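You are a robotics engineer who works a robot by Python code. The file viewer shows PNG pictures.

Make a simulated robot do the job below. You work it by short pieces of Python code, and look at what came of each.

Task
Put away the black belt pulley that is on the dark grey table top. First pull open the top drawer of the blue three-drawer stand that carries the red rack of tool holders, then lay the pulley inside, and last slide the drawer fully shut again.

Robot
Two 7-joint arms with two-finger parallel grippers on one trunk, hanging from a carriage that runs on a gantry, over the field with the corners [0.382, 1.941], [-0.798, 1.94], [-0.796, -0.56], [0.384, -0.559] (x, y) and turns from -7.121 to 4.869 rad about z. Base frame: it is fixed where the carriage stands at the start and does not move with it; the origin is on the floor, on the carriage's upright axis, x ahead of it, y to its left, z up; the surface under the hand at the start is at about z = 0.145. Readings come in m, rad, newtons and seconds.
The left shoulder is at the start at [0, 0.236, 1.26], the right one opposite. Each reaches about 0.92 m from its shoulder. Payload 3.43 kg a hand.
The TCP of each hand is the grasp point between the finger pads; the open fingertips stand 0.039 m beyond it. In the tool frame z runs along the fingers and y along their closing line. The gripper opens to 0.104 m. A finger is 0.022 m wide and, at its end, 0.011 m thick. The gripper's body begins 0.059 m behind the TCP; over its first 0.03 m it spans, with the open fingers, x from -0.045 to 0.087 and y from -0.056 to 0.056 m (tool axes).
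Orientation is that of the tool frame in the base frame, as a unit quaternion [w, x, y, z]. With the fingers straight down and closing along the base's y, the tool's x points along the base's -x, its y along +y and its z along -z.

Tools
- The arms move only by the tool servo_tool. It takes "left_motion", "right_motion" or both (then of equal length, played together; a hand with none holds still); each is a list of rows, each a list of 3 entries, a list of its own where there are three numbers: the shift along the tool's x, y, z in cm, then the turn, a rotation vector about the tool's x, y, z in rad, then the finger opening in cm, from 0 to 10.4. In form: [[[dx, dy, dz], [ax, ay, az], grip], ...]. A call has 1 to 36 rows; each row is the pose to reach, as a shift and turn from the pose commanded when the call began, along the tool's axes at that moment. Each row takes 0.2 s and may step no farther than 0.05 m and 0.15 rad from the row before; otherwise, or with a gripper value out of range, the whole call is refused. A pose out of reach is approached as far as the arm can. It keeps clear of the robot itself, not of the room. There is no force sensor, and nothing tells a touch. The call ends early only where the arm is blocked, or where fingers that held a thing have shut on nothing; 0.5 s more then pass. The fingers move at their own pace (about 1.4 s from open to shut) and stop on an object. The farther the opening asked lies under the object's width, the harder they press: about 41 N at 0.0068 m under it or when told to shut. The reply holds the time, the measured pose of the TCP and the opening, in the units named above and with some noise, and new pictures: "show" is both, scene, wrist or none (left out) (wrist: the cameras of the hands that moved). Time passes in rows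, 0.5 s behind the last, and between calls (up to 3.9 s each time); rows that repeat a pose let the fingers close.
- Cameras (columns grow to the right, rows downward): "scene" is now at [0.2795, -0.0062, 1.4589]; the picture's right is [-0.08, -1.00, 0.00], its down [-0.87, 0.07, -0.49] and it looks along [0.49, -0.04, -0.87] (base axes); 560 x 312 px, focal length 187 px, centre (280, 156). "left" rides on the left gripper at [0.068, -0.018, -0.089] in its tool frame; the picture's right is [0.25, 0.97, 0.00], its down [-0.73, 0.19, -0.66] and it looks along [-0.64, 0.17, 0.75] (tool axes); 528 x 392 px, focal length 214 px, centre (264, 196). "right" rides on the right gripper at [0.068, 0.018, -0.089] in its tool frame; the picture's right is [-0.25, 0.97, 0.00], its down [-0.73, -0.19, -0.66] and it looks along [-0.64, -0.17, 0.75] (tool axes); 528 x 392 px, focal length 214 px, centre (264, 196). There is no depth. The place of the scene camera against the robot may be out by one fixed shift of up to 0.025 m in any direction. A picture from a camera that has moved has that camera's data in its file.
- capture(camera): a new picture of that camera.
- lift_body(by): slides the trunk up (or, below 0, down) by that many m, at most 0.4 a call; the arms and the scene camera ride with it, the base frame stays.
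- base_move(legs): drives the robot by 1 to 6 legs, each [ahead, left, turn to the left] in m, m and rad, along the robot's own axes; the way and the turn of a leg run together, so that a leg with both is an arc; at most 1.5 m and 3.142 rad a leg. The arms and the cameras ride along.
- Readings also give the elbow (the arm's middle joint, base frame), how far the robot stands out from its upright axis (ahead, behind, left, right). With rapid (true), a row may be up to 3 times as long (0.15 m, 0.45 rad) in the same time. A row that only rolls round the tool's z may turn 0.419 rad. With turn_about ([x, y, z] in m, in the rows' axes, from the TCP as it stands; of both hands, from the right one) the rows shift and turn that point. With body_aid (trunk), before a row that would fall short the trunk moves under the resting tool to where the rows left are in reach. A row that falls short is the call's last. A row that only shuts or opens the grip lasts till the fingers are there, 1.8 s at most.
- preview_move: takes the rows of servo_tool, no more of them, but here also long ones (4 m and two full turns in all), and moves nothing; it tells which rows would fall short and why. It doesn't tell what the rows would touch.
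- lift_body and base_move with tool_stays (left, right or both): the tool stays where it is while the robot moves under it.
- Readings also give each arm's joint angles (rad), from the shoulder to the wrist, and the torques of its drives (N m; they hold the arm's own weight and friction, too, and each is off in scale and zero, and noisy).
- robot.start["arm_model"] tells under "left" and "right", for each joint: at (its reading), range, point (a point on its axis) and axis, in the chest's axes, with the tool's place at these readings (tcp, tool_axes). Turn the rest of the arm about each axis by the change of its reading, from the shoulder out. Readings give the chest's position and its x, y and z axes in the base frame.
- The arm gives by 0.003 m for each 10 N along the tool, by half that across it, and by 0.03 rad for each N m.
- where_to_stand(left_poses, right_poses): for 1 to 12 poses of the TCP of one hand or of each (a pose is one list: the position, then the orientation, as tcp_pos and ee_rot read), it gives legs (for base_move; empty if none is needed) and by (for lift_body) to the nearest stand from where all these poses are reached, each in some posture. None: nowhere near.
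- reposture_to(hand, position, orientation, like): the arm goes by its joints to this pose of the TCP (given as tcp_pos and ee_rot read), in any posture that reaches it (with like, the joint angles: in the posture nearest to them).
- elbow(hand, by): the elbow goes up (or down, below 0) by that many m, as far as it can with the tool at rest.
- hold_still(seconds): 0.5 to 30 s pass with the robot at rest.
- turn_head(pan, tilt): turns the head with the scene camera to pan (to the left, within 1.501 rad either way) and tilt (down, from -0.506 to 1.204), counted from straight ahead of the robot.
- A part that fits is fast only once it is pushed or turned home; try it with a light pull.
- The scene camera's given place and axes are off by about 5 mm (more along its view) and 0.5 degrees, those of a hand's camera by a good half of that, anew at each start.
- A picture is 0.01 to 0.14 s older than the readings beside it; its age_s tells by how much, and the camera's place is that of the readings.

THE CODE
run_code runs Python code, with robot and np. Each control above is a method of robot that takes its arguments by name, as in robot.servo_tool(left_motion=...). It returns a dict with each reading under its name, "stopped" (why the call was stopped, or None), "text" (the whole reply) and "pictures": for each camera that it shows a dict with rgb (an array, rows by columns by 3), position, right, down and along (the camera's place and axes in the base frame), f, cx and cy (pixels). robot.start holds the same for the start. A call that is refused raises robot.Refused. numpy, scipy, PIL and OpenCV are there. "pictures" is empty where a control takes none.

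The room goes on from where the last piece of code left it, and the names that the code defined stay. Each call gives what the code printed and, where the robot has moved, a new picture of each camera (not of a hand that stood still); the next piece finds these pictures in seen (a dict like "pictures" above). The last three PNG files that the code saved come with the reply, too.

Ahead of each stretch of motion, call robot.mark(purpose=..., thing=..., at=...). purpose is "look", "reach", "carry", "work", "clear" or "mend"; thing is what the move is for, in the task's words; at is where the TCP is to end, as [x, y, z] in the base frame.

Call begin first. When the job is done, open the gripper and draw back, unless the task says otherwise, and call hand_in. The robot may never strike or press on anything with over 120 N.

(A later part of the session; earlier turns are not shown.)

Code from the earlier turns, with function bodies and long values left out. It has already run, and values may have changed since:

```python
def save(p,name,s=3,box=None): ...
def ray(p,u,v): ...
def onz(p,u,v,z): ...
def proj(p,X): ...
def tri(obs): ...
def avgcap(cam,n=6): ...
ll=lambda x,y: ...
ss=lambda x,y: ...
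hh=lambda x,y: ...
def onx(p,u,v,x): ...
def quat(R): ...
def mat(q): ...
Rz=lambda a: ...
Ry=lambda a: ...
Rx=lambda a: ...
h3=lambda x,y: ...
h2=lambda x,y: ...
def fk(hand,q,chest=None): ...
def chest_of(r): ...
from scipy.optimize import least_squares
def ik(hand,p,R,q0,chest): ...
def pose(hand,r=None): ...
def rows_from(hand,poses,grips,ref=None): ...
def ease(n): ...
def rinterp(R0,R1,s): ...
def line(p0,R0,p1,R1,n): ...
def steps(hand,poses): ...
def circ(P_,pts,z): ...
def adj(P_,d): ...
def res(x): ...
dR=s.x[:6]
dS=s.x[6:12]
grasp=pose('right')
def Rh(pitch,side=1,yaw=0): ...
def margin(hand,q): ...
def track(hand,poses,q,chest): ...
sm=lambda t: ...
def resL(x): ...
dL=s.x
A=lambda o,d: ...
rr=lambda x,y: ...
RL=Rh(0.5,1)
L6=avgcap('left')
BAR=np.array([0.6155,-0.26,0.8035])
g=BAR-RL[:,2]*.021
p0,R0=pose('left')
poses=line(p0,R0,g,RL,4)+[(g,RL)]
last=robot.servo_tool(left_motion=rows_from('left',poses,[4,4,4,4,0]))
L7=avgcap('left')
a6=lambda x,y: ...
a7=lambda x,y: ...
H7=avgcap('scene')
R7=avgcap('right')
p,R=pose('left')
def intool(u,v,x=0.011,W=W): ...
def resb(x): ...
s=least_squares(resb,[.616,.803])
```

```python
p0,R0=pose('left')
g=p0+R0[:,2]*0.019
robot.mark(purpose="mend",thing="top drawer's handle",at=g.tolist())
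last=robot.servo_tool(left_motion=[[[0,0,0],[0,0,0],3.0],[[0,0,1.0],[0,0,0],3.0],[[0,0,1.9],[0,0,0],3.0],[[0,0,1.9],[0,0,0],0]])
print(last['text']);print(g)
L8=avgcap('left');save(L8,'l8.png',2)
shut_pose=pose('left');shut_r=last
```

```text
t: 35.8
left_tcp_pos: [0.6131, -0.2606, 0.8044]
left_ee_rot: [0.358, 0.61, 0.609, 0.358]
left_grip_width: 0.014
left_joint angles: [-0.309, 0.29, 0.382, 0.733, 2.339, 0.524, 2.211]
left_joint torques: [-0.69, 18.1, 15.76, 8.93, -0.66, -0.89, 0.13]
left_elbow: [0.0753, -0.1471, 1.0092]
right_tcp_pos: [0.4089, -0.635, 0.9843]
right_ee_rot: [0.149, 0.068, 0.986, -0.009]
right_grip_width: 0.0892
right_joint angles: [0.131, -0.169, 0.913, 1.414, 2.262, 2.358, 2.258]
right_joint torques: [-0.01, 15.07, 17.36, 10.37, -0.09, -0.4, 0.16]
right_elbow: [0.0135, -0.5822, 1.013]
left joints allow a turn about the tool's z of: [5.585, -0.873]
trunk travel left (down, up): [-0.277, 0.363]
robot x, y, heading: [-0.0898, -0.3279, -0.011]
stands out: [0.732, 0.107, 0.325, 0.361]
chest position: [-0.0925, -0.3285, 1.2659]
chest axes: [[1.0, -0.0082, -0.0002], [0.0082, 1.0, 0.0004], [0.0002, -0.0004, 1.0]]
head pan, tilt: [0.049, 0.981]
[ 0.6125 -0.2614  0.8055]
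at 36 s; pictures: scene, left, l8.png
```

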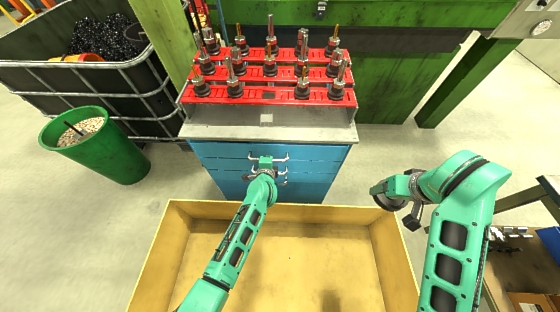

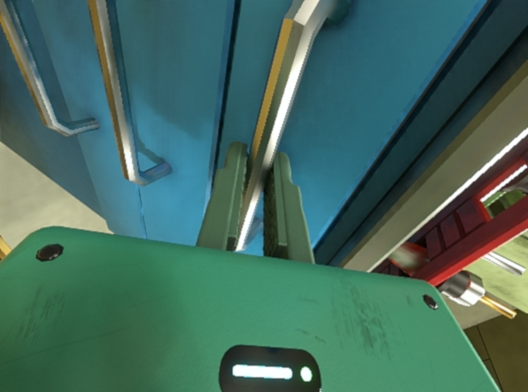

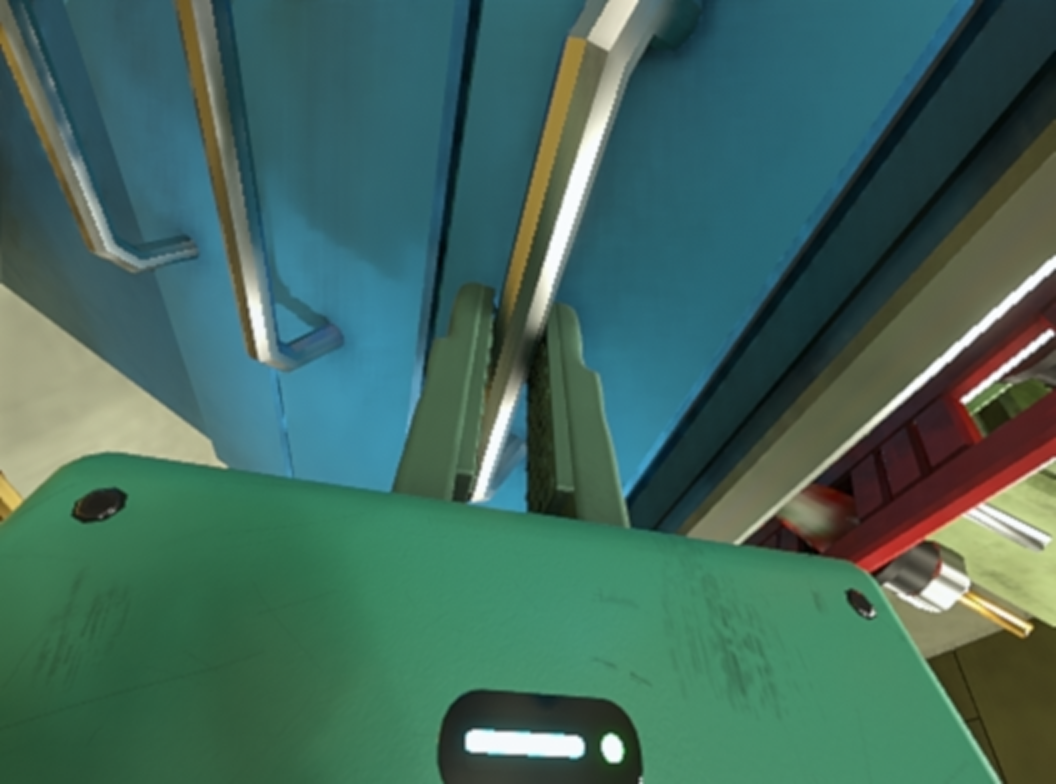

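```python
p0,R0=pose('left')
tgt=p0+[-0.24,0,0]
N=16
poses=[(p0+(tgt-p0)*sm((i+1)/N),R0) for i in range(N)]
robot.mark(purpose="work",thing="top drawer",at=tgt.tolist())
last=robot.servo_tool(left_motion=rows_from('left',poses,0))
print(last['text']);print(tgt)
L9=avgcap('left');H9=avgcap('scene');R9=avgcap('right')
save(H9,'h9.png',6,(150,100,430,260));save(R9,'r9.png',3)
```

```text
t: 39.3
left_tcp_pos: [0.3754, -0.2604, 0.8056]
left_ee_rot: [0.357, 0.609, 0.609, 0.361]
left_grip_width: 0.014
left_joint angles: [-0.539, -0.572, 0.578, 1.503, 2.126, 0.798, 2.328]
left_joint torques: [-0.02, 3.77, 10.39, 8.58, -0.31, -0.87, -0.1]
left_elbow: [-0.1319, -0.0693, 0.9694]
right_tcp_pos: [0.4097, -0.6344, 0.9851]
right_ee_rot: [0.149, 0.068, 0.986, -0.009]
right_grip_width: 0.0892
right_joint angles: [0.131, -0.169, 0.913, 1.414, 2.264, 2.358, 2.258]
right_joint torques: [-0.25, 15.1, 17.43, 10.07, -0.04, -0.4, 0.18]
right_elbow: [0.0135, -0.5822, 1.013]
left joints allow a turn about the tool's z of: [5.76, -0.698]
trunk travel left (down, up): [-0.277, 0.363]
robot x, y, heading: [-0.0898, -0.3279, -0.011]
stands out: [0.531, 0.163, 0.363, 0.361]
chest position: [-0.0921, -0.3287, 1.2659]
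chest axes: [[1.0, -0.0083, 0.0003], [0.0083, 1.0, 0.0002], [-0.0003, -0.0002, 1.0]]
head pan, tilt: [0.049, 0.981]
[ 0.3731 -0.2606  0.8044]
at 39 s; pictures: scene, left, h9.png, r9.png
```

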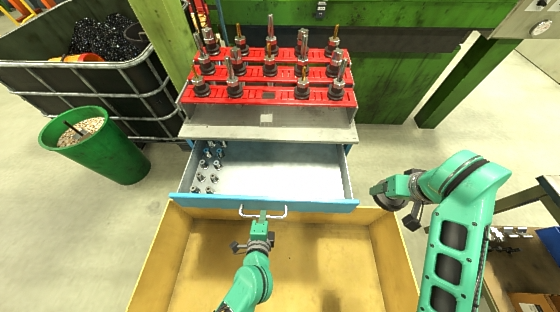

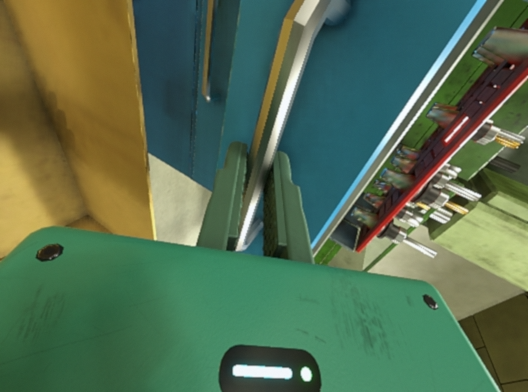

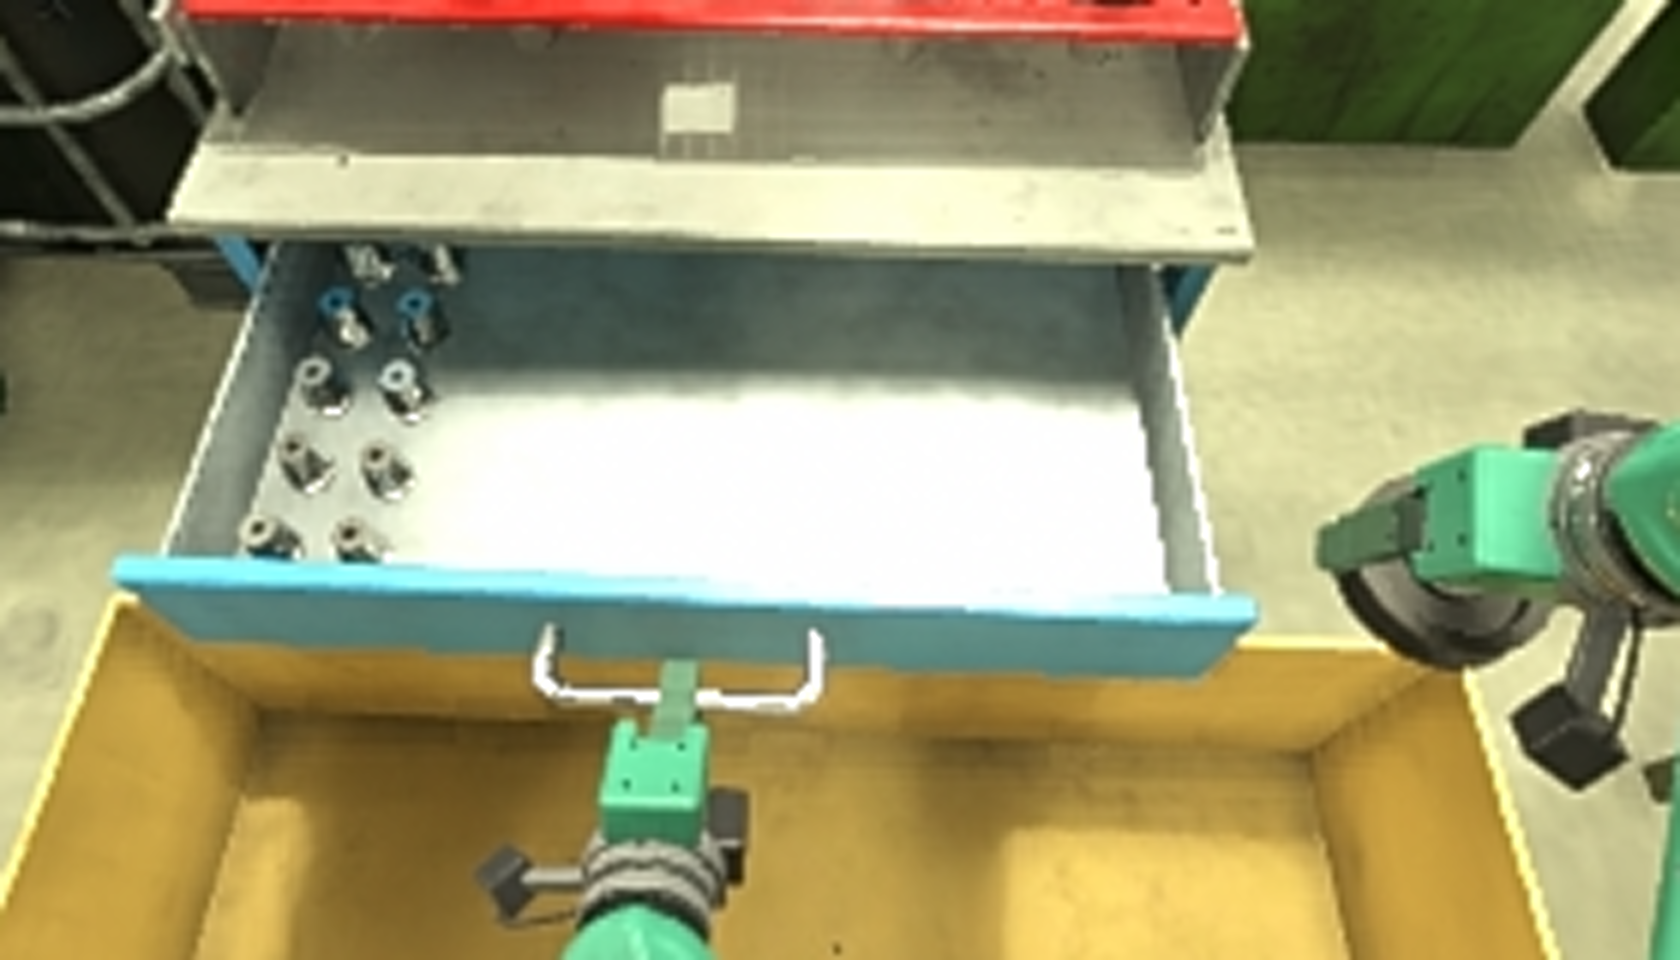

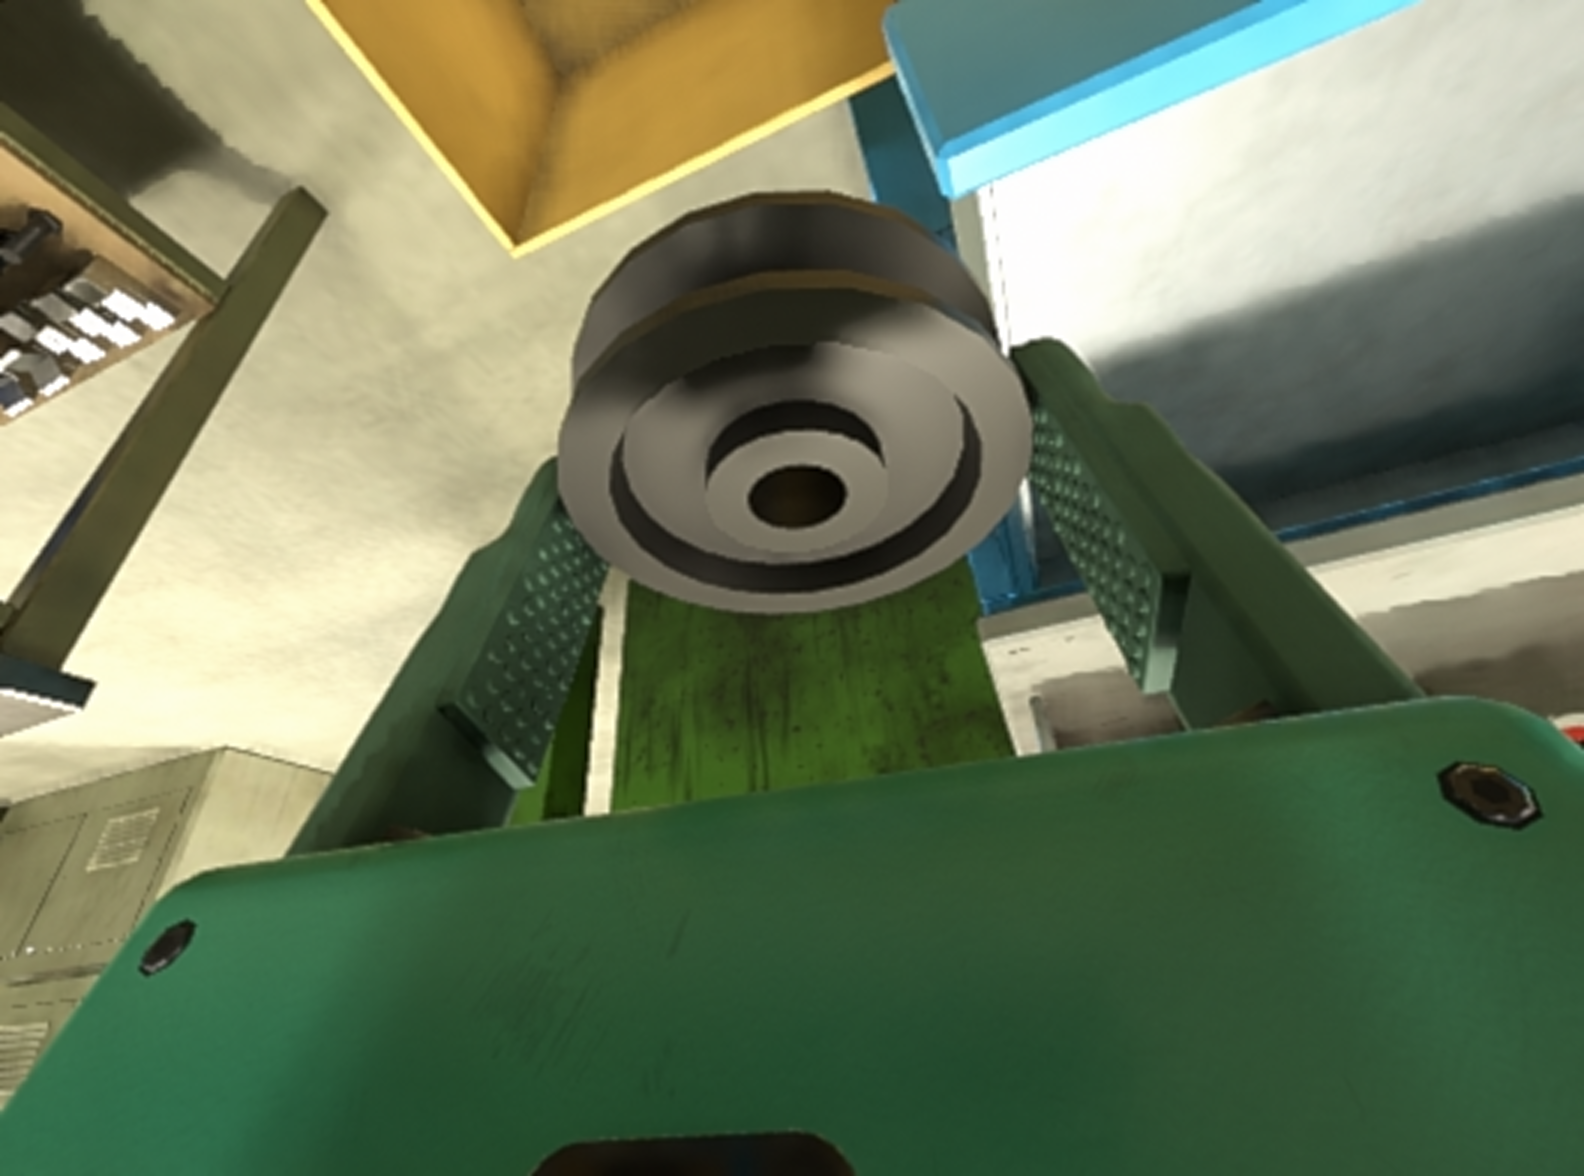

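```python
save(H9,'h9a.png',16,(165,130,235,210));save(H9,'h9b.png',16,(305,130,375,220))
h9=lambda x,y:A((H9,150+x/6,100+y/6),dS)
r9=lambda x,y:A((R9,x/3,y/3),dR)
print('front top rear right corner',tri([h9(1255,597),r9(950,197)]))
print('front low right corner',tri([h9(1203,676),r9(888,15)]))
print('front top rear',onz(*h9(1255,597),.857),onz(*h9(117,558),.857),onz(*r9(950,197),.857),onz(*r9(1420,3),.857))
print('slab',onz(*h9(1255,247),.893),onz(*r9(985,640),.893),onz(*r9(1580,505),.893))
for z in (.82,.83,.84,.85):
    print('wall top',z,onz(*h9(1213,590),z),onz(*h9(1152,275),z),onz(*r9(990,230),z),onz(*r9(1025,500),z),'|',onz(*h9(167,550),z),onz(*h9(275,250),z))
for z in (.75,.76,.77,.78):
    print('floor',z,onz(*h9(1168,590),z),onz(*h9(1137,410),z),'|',onz(*h9(252,510),z),onz(*h9(290,395),z))
p,R=pose('left');print('bar',(proj(adj(H9,dS),p+R[:,2]*.006)-[150,100])*6)
```

```text
front top rear right corner (array([ 0.4387, -0.5866,  0.8478]), [array([ 0.4, -1.3]), array([ 0.3, -6.3])])
front low right corner (array([ 0.4263, -0.5866,  0.7392]), [array([-0. , -1.3]), array([-1.1, -5.3])])
front top rear [ 0.4302 -0.5804  0.857 ] [0.4248 0.0767 0.857 ] [ 0.4386 -0.5888  0.857 ] [ 0.4402 -0.4737  0.857 ]
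slab [ 0.6565 -0.6105  0.893 ] [ 0.6619 -0.6154  0.893 ] [ 0.6654 -0.354   0.893 ]
wall top 0.82 [ 0.4482 -0.5714  0.82  ] [ 0.6867 -0.5676  0.82  ] [ 0.478  -0.5732  0.82  ] [ 0.647  -0.5736  0.82  ] | [0.4458 0.0717 0.82  ] [0.682  0.0745 0.82  ]
wall top 0.83 [ 0.4442 -0.5675  0.83  ] [ 0.679  -0.5639  0.83  ] [ 0.4714 -0.5748  0.83  ] [ 0.6329 -0.5751  0.83  ] | [0.4418 0.0657 0.83  ] [0.6744 0.0684 0.83  ]
wall top 0.84 [ 0.4401 -0.5637  0.84  ] [ 0.6713 -0.5601  0.84  ] [ 0.4647 -0.5764  0.84  ] [ 0.6189 -0.5767  0.84  ] | [0.4378 0.0596 0.84  ] [0.6668 0.0623 0.84  ]
wall top 0.85 [ 0.4361 -0.5599  0.85  ] [ 0.6636 -0.5563  0.85  ] [ 0.4581 -0.578   0.85  ] [ 0.6049 -0.5783  0.85  ] | [0.4338 0.0536 0.85  ] [0.6591 0.0562 0.85  ]
floor 0.75 [ 0.4751 -0.568   0.75  ] [ 0.6143 -0.5656  0.75  ] | [0.5058 0.0648 0.75  ] [0.5998 0.0652 0.75  ]
floor 0.76 [ 0.4711 -0.5646  0.76  ] [ 0.6084 -0.5622  0.76  ] | [0.5014 0.0595 0.76  ] [0.594  0.0598 0.76  ]
floor 0.77 [ 0.467  -0.5612  0.77  ] [ 0.6025 -0.5588  0.77  ] | [0.497  0.0541 0.77  ] [0.5883 0.0545 0.77  ]
floor 0.78 [ 0.463  -0.5578  0.78  ] [ 0.5965 -0.5554  0.78  ] | [0.4925 0.0487 0.78  ] [0.5825 0.0491 0.78  ]
bar [693.4316 687.556 ]
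at 39 s; pictures: h9a.png, h9b.png
```

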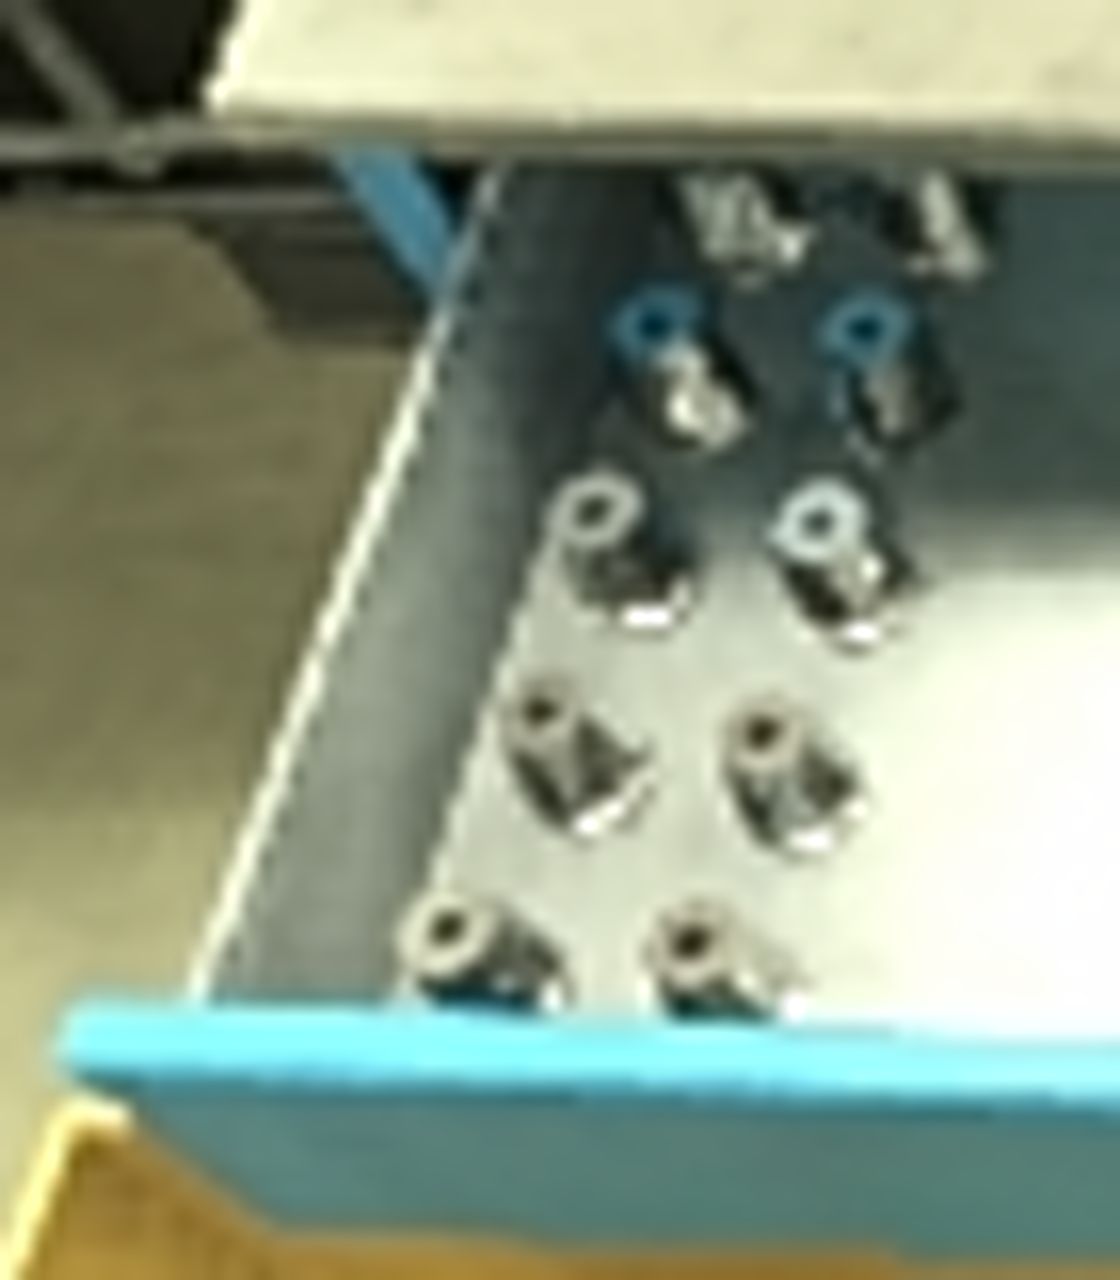

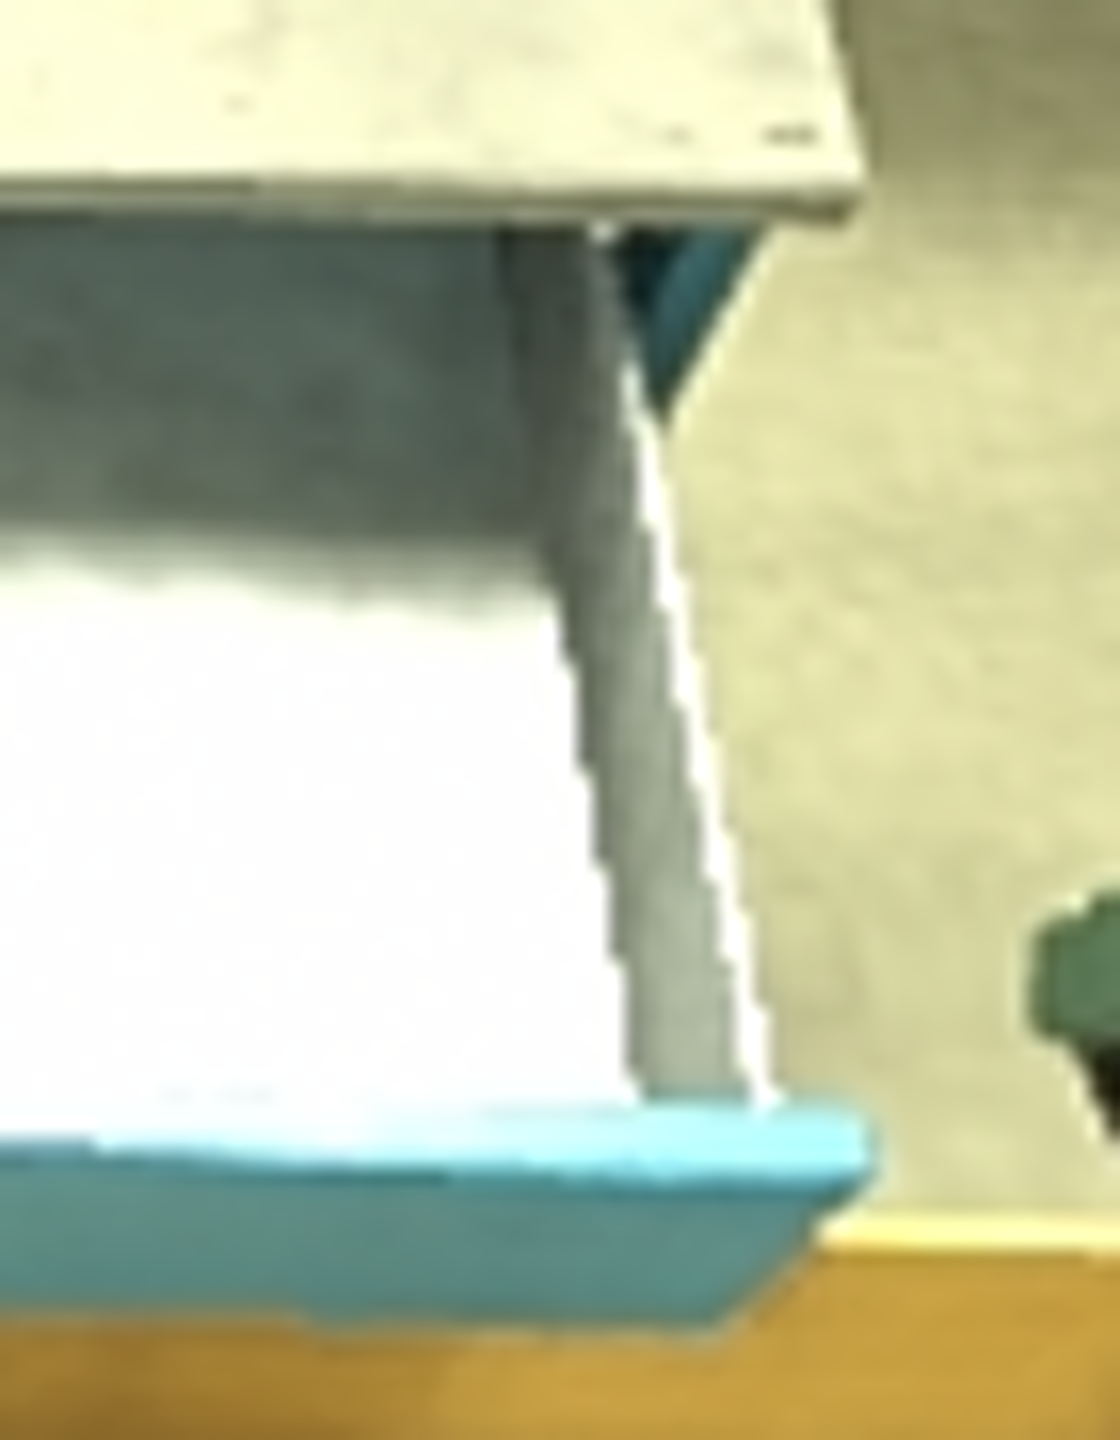

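```python
from scipy.interpolate import CubicSpline
p0,R0=pose('right')
Rp=Rz(0.35+1.43)@grasp[1]
pl=np.array([0.573,-0.43,0.803])
poses=[];N=14
for i in range(N):
    t=(i+1)/N
    a=sm(t/0.72);b=sm((t-0.35)/0.65)
    poses.append((np.r_[p0[:2]+(pl[:2]-p0[:2])*a,p0[2]+(0.86-p0[2])*b],rinterp(R0,Rp,a)))
print(steps('right',poses));print(np.array([q[0] for q in poses]))
rows=rows_from('right',poses,7.5)
pv=robot.preview_move(right_motion=rows+rows_from('right',[(pl-[0,0,.012],Rp)],7.5))['text'];print(pv)
if pv.startswith('every row'):
    robot.mark(purpose="carry",thing="black belt pulley",at=pl.tolist())
    last=robot.servo_tool(right_motion=rows);print(last['text'])
    R10=avgcap('right');H10=avgcap('scene');save(R10,'r10.png');save(H10,'h10.png',6,(150,100,430,260))
```

```text
(np.float64(0.03880294970018179), 0.07164780400568613)
[[ 0.4142 -0.6288  0.9851]
 [ 0.4264 -0.6135  0.9851]
 [ 0.4445 -0.5909  0.9851]
 [ 0.4664 -0.5634  0.9851]
 [ 0.4904 -0.5334  0.9851]
 [ 0.5144 -0.5034  0.9801]
 [ 0.5366 -0.4756  0.9682]
 [ 0.555  -0.4525  0.9514]
 [ 0.5678 -0.4365  0.9318]
 [ 0.573  -0.43    0.9113]
 [ 0.573  -0.43    0.8918]
 [ 0.573  -0.43    0.8755]
 [ 0.573  -0.43    0.8642]
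 [ 0.573  -0.43    0.86  ]]
every row is in reach
t: 43.3
left_tcp_pos: [0.374, -0.2608, 0.8034]
left_ee_rot: [0.357, 0.609, 0.609, 0.361]
left_grip_width: 0.014
left_joint angles: [-0.539, -0.597, 0.627, 1.468, 2.119, 0.789, 2.346]
left_joint torques: [0.14, 4.72, 10.39, 8.55, -0.46, -0.65, -0.08]
left_elbow: [-0.1357, -0.0681, 0.9737]
right_tcp_pos: [0.5717, -0.4317, 0.8577]
right_ee_rot: [0.149, -0.171, 0.974, 0.026]
right_grip_width: 0.0892
right_joint angles: [-0.188, 0.579, 0.295, 0.812, 2.693, 1.66, 2.471]
right_joint torques: [-0.53, 24.99, 19.01, 11.19, 0.16, -0.62, 0.17]
right_elbow: [0.1378, -0.5234, 1.057]
right joints allow a turn about the tool's z of: [0.524, -5.411]
trunk travel left (down, up): [-0.277, 0.363]
robot x, y, heading: [-0.0898, -0.3279, -0.011]
stands out: [0.702, 0.167, 0.365, 0.319]
chest position: [-0.0918, -0.3286, 1.2678]
chest axes: [[1.0, -0.0083, -0.0003], [0.0083, 1.0, 0.0001], [0.0003, -0.0001, 1.0]]
head pan, tilt: [0.049, 0.981]
at 43 s; pictures: scene, right, r10.png, h10.png
```

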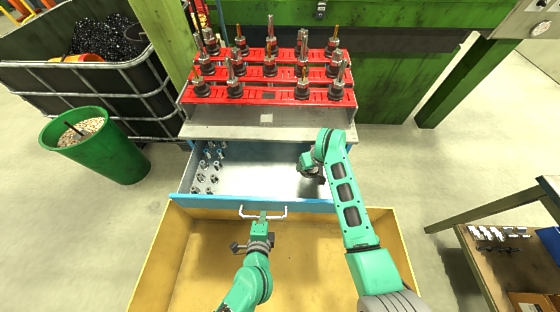

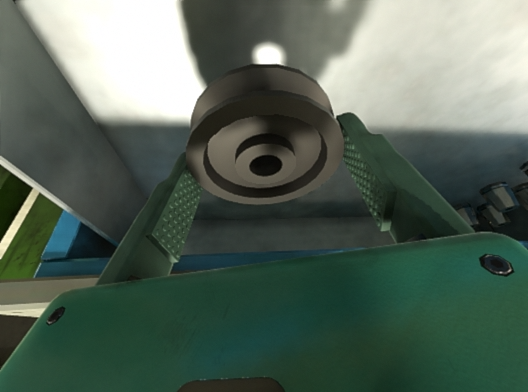

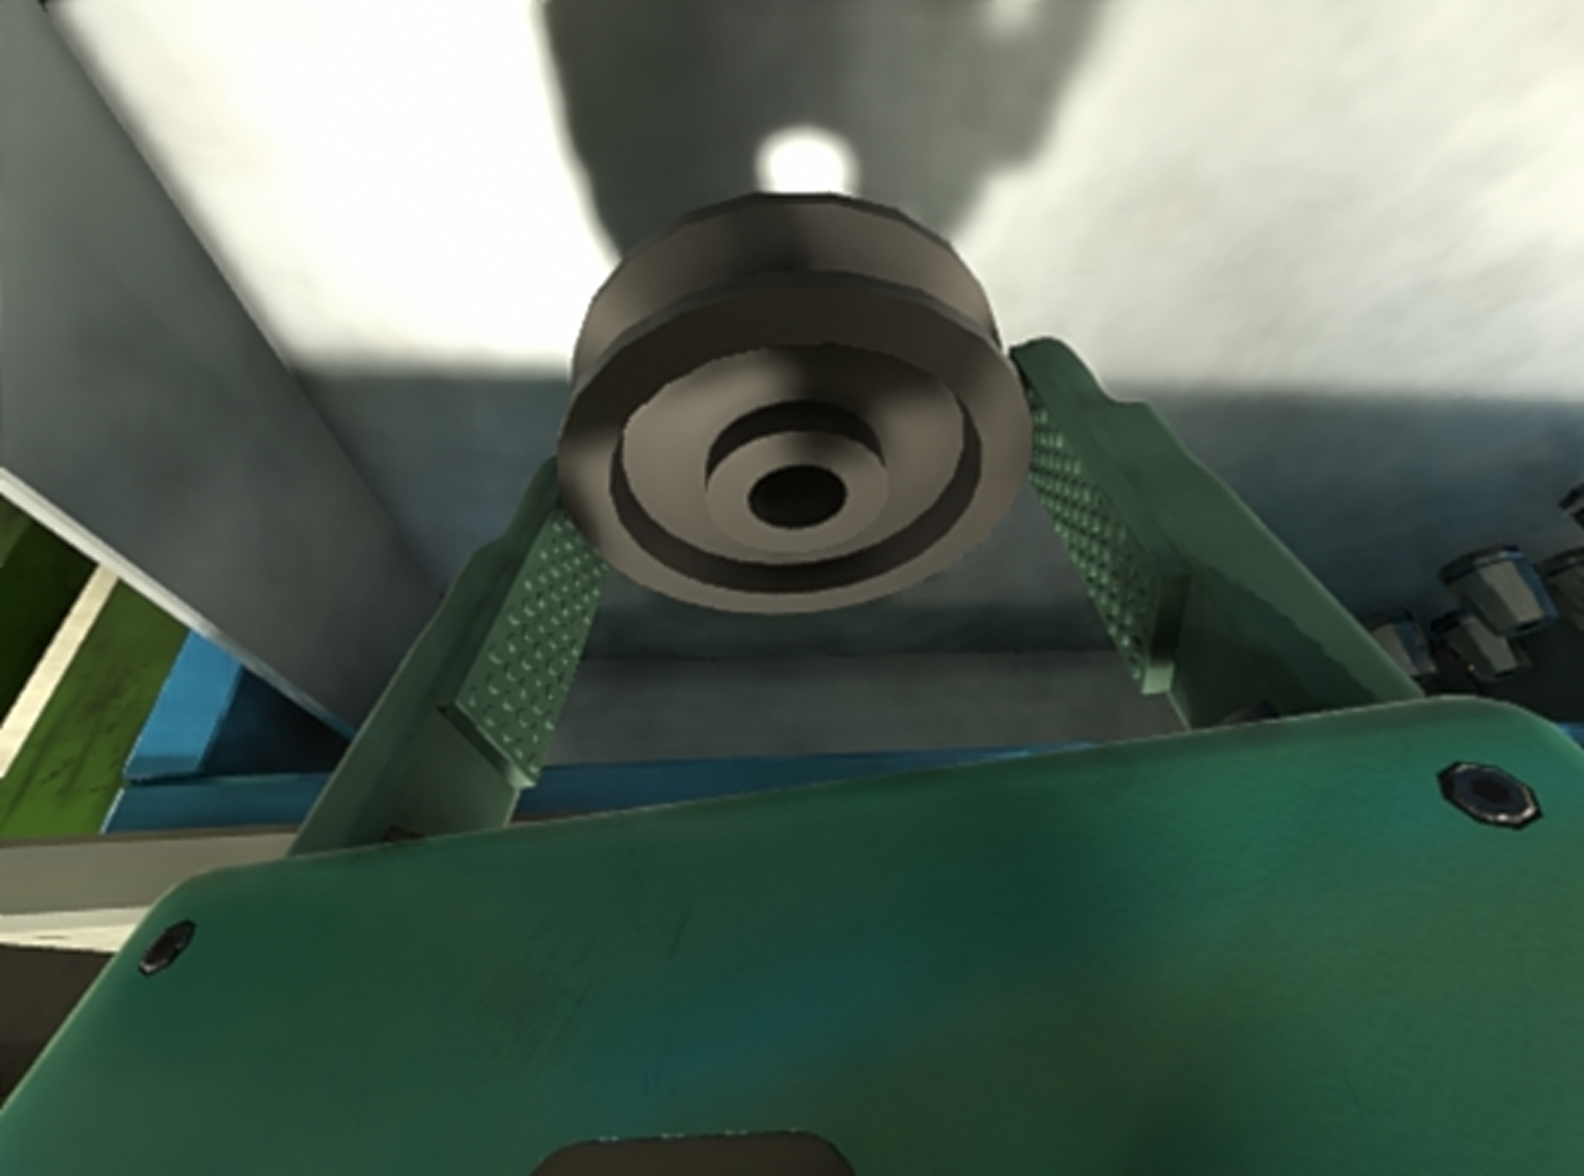

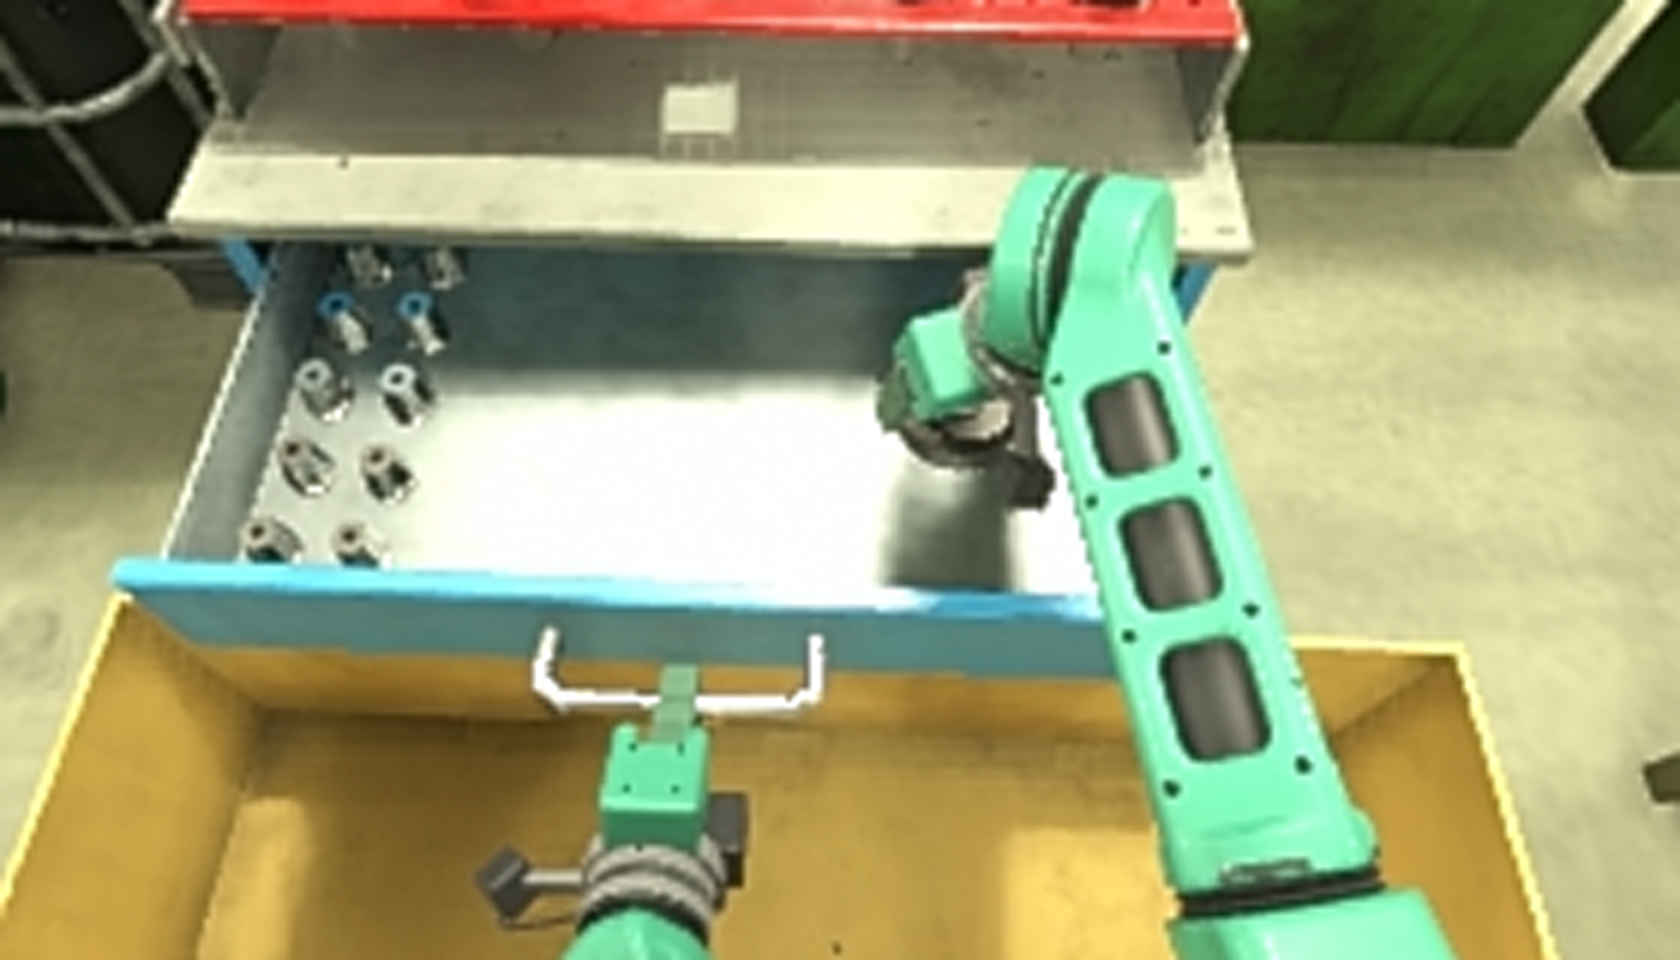

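```python
r10=lambda x,y:A((R10,x/3,y/3),dR)
for z in (.83,.835,.84,.845):
    print('wall top',z,onz(*r10(10,484),z),onz(*r10(180,614),z),'| earlier',onz(*r9(990,230),z),onz(*r9(1025,500),z),'inner',onz(*r10(10,472),z),onz(*r10(180,605),z))
for z in (.745,.75,.755,.76,.765):
    print('floor',z,onz(*r10(60,15),z),onz(*r10(170,195),z),onz(*r10(290,370),z),'shadow',onz(*r10(1200,390),z),onz(*r9(1300,280),z))
print('slab corner/edge',[onx(*r10(*q),.657) for q in [(20,913),(20,840)]])
print(R10['position'])
```

```text
wall top 0.83 [ 0.5902 -0.5796  0.83  ] [ 0.639  -0.5813  0.83  ] | earlier [ 0.4714 -0.5748  0.83  ] [ 0.6329 -0.5751  0.83  ] inner [ 0.5869 -0.5769  0.83  ] [ 0.6346 -0.5785  0.83  ]
wall top 0.835 [ 0.5845 -0.5725  0.835 ] [ 0.6305 -0.5741  0.835 ] | earlier [ 0.468  -0.5756  0.835 ] [ 0.6259 -0.5759  0.835 ] inner [ 0.5813 -0.57    0.835 ] [ 0.6264 -0.5715  0.835 ]
wall top 0.84 [ 0.5787 -0.5654  0.84  ] [ 0.6221 -0.5669  0.84  ] | earlier [ 0.4647 -0.5764  0.84  ] [ 0.6189 -0.5767  0.84  ] inner [ 0.5757 -0.563   0.84  ] [ 0.6182 -0.5645  0.84  ]
wall top 0.845 [ 0.5729 -0.5583  0.845 ] [ 0.6137 -0.5597  0.845 ] | earlier [ 0.4614 -0.5772  0.845 ] [ 0.6119 -0.5775  0.845 ] inner [ 0.5701 -0.5561  0.845 ] [ 0.61   -0.5575  0.845 ]
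floor 0.745 [ 0.5458 -0.5776  0.745 ] [ 0.5804 -0.5797  0.745 ] [ 0.6328 -0.5792  0.745 ] shadow [ 0.6284 -0.2674  0.745 ] [ 0.626  -0.4074  0.745 ]
floor 0.75 [ 0.5441 -0.5739  0.75  ] [ 0.5777 -0.576   0.75  ] [ 0.6286 -0.5755  0.75  ] shadow [ 0.6244 -0.2726  0.75  ] [ 0.6211 -0.4108  0.75  ]
floor 0.755 [ 0.5423 -0.5703  0.755 ] [ 0.575  -0.5723  0.755 ] [ 0.6244 -0.5718  0.755 ] shadow [ 0.6203 -0.2777  0.755 ] [ 0.6161 -0.4141  0.755 ]
floor 0.76 [ 0.5406 -0.5667  0.76  ] [ 0.5723 -0.5687  0.76  ] [ 0.6202 -0.5681  0.76  ] shadow [ 0.6162 -0.2829  0.76  ] [ 0.6112 -0.4174  0.76  ]
floor 0.765 [ 0.5388 -0.5631  0.765 ] [ 0.5695 -0.565   0.765 ] [ 0.616  -0.5645  0.765 ] shadow [ 0.6121 -0.288   0.765 ] [ 0.6063 -0.4207  0.765 ]
slab corner/edge [array([ 0.657 , -0.5989,  0.8946]), array([ 0.657 , -0.6065,  0.8791])]
[ 0.4796 -0.4472  0.9216]
at 43 s; pictures: none, as the robot has not moved
```

```python
p0,R0=pose('right')
pl=np.array([0.579,-0.431,0.7955])
poses=[(p0+(pl-p0)*s_,R0) for s_ in (.15,.42,.68,.85,.95,1.0)]
rows=rows_from('right',poses,7.5)
pv=robot.preview_move(right_motion=rows)['text'];print(pv)
if pv.startswith('every row'):
    robot.mark(purpose="carry",thing="black belt pulley",at=pl.tolist())
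    last=robot.servo_tool(right_motion=rows);print(last['text'])
    R11=avgcap('right');save(R11,'r11.png')
```

```text
every row is in reach
t: 44.7
left_tcp_pos: [0.374, -0.2608, 0.8034]
left_ee_rot: [0.357, 0.609, 0.609, 0.361]
left_grip_width: 0.014
left_joint angles: [-0.539, -0.597, 0.627, 1.468, 2.121, 0.787, 2.344]
left_joint torques: [0.02, 4.16, 10.14, 8.1, -0.37, -0.83, -0.12]
left_elbow: [-0.1357, -0.0681, 0.9737]
right_tcp_pos: [0.5796, -0.4297, 0.7989]
right_ee_rot: [0.149, -0.171, 0.974, 0.026]
right_grip_width: 0.0892
right_joint angles: [-0.188, 0.702, 0.147, 0.656, 2.787, 1.428, 2.553]
right_joint torques: [0.76, 23.98, 17.27, 10.3, 0.02, -0.45, 0.09]
right_elbow: [0.1519, -0.5188, 1.0646]
right joints allow a turn about the tool's z of: [0.349, -5.585]
trunk travel left (down, up): [-0.277, 0.363]
robot x, y, heading: [-0.0899, -0.3279, -0.011]
stands out: [0.711, 0.167, 0.365, 0.319]
chest position: [-0.0918, -0.3286, 1.2679]
chest axes: [[1.0, -0.0083, -0.0002], [0.0083, 1.0, 0.0001], [0.0002, -0.0001, 1.0]]
head pan, tilt: [0.049, 0.981]
at 45 s; pictures: scene, right, r11.png
```

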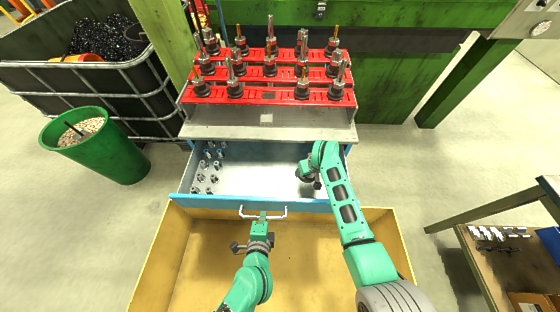

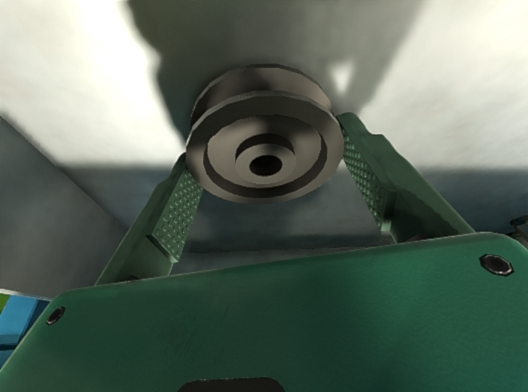

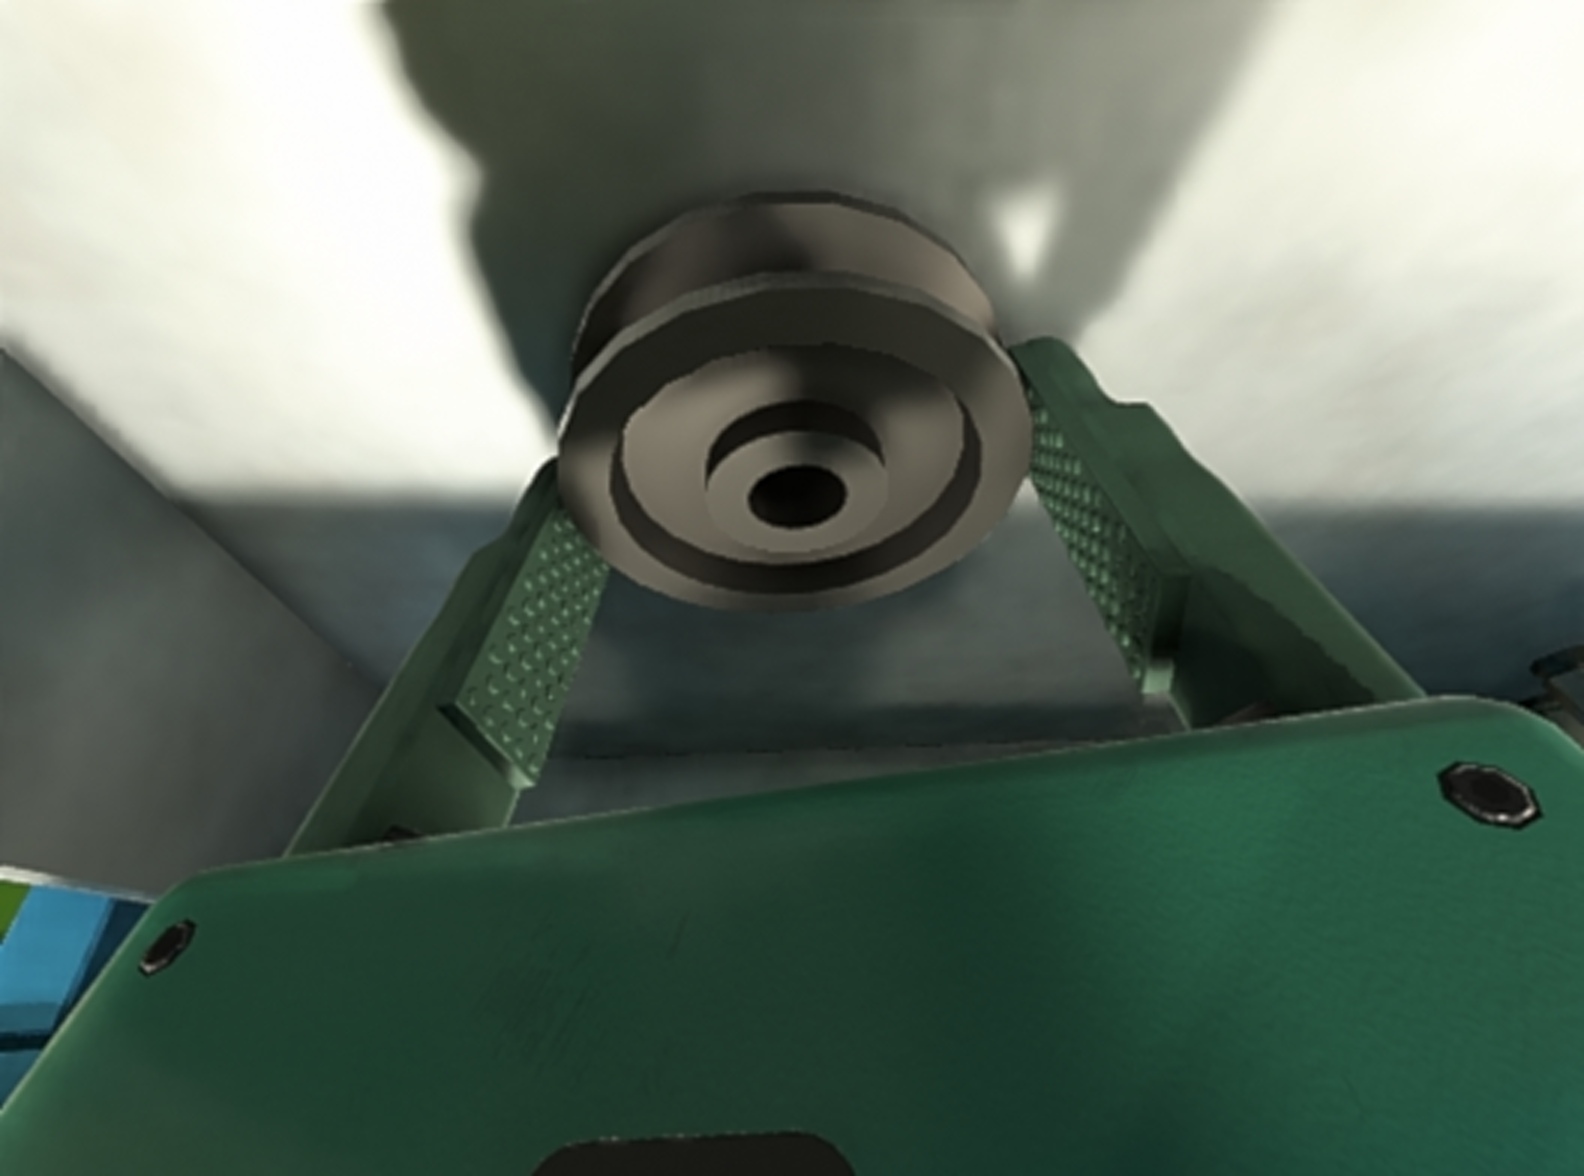

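```python
r11=lambda x,y:A((R11,x/3,y/3),dR)
for z in (.745,.75,.755,.76):
    print(z,onz(*r10(170,195),z),onz(*r10(290,370),z),'|',onz(*r11(10,352),z),onz(*r11(178,503),z),'back',onz(*r10(800,657),z)[0],onz(*r11(800,750),z)[0])
print('pulley bottom',last['right_tcp_pos'][2]-(grasp[0][2]-.799))
```

```text
0.745 [ 0.5804 -0.5797  0.745 ] [ 0.6328 -0.5792  0.745 ] | [ 0.5898 -0.5839  0.745 ] [ 0.6357 -0.5832  0.745 ] back 0.8448648115732347 0.8570104448739202
0.75 [ 0.5777 -0.576   0.75  ] [ 0.6286 -0.5755  0.75  ] | [ 0.5856 -0.5781  0.75  ] [ 0.6296 -0.5774  0.75  ] back 0.8346668512531258 0.8415044981287451
0.755 [ 0.575  -0.5723  0.755 ] [ 0.6244 -0.5718  0.755 ] | [ 0.5815 -0.5723  0.755 ] [ 0.6235 -0.5717  0.755 ] back 0.8244688909330169 0.8259985513835699
0.76 [ 0.5723 -0.5687  0.76  ] [ 0.6202 -0.5681  0.76  ] | [ 0.5774 -0.5666  0.76  ] [ 0.6175 -0.5659  0.76  ] back 0.8142709306129081 0.8104926046383948
pulley bottom 0.7552000000000001
at 45 s; pictures: none, as the robot has not moved
```

```python
p0,R0=pose('right')
tgt=np.array([0.48,-0.53,0.98])
poses=[(p0,R0)];N=9
for i in range(N):
    t=(i+1)/N
    poses.append((np.r_[p0[:2]+(tgt[:2]-p0[:2])*sm((t-.35)/.65),p0[2]+(tgt[2]-p0[2])*sm(t/.9)],R0))
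print(steps('right',poses))
robot.mark(purpose="clear",thing="black belt pulley",at=tgt.tolist())
last=robot.servo_tool(right_motion=rows_from('right',poses,10.4));print(last['text'])
H12=avgcap('scene');save(H12,'h12.png',6,(150,100,430,260))
```

```text
(np.float64(0.0451056682819575), 0.0)
t: 48.5
left_tcp_pos: [0.3749, -0.2616, 0.805]
left_ee_rot: [0.359, 0.611, 0.607, 0.358]
left_grip_width: 0.014
left_joint angles: [-0.538, -0.6, 0.625, 1.47, 2.126, 0.782, 2.342]
left_joint torques: [-0.52, 3.9, 10.24, 7.35, -0.23, -0.86, -0.09]
left_elbow: [-0.1298, -0.0665, 0.975]
right_tcp_pos: [0.4804, -0.5321, 0.977]
right_ee_rot: [0.149, -0.171, 0.974, 0.025]
right_grip_width: 0.1035
right_joint angles: [-0.03, 0.143, 0.691, 1.255, 2.424, 2.262, 2.037]
right_joint torques: [-0.18, 15.96, 14.42, 8.42, 0.2, -0.19, 0.27]
right_elbow: [0.0757, -0.5644, 1.0284]
right joints allow a turn about the tool's z of: [1.047, -5.236]
trunk travel left (down, up): [-0.277, 0.363]
robot x, y, heading: [-0.0898, -0.3279, -0.011]
stands out: [0.616, 0.167, 0.365, 0.309]
chest position: [-0.0907, -0.3288, 1.267]
chest axes: [[1.0, -0.0083, 0.0003], [0.0083, 1.0, 0.0001], [-0.0003, -0.0001, 1.0]]
head pan, tilt: [0.049, 0.981]
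at 48 s; pictures: scene, right, h12.png
```

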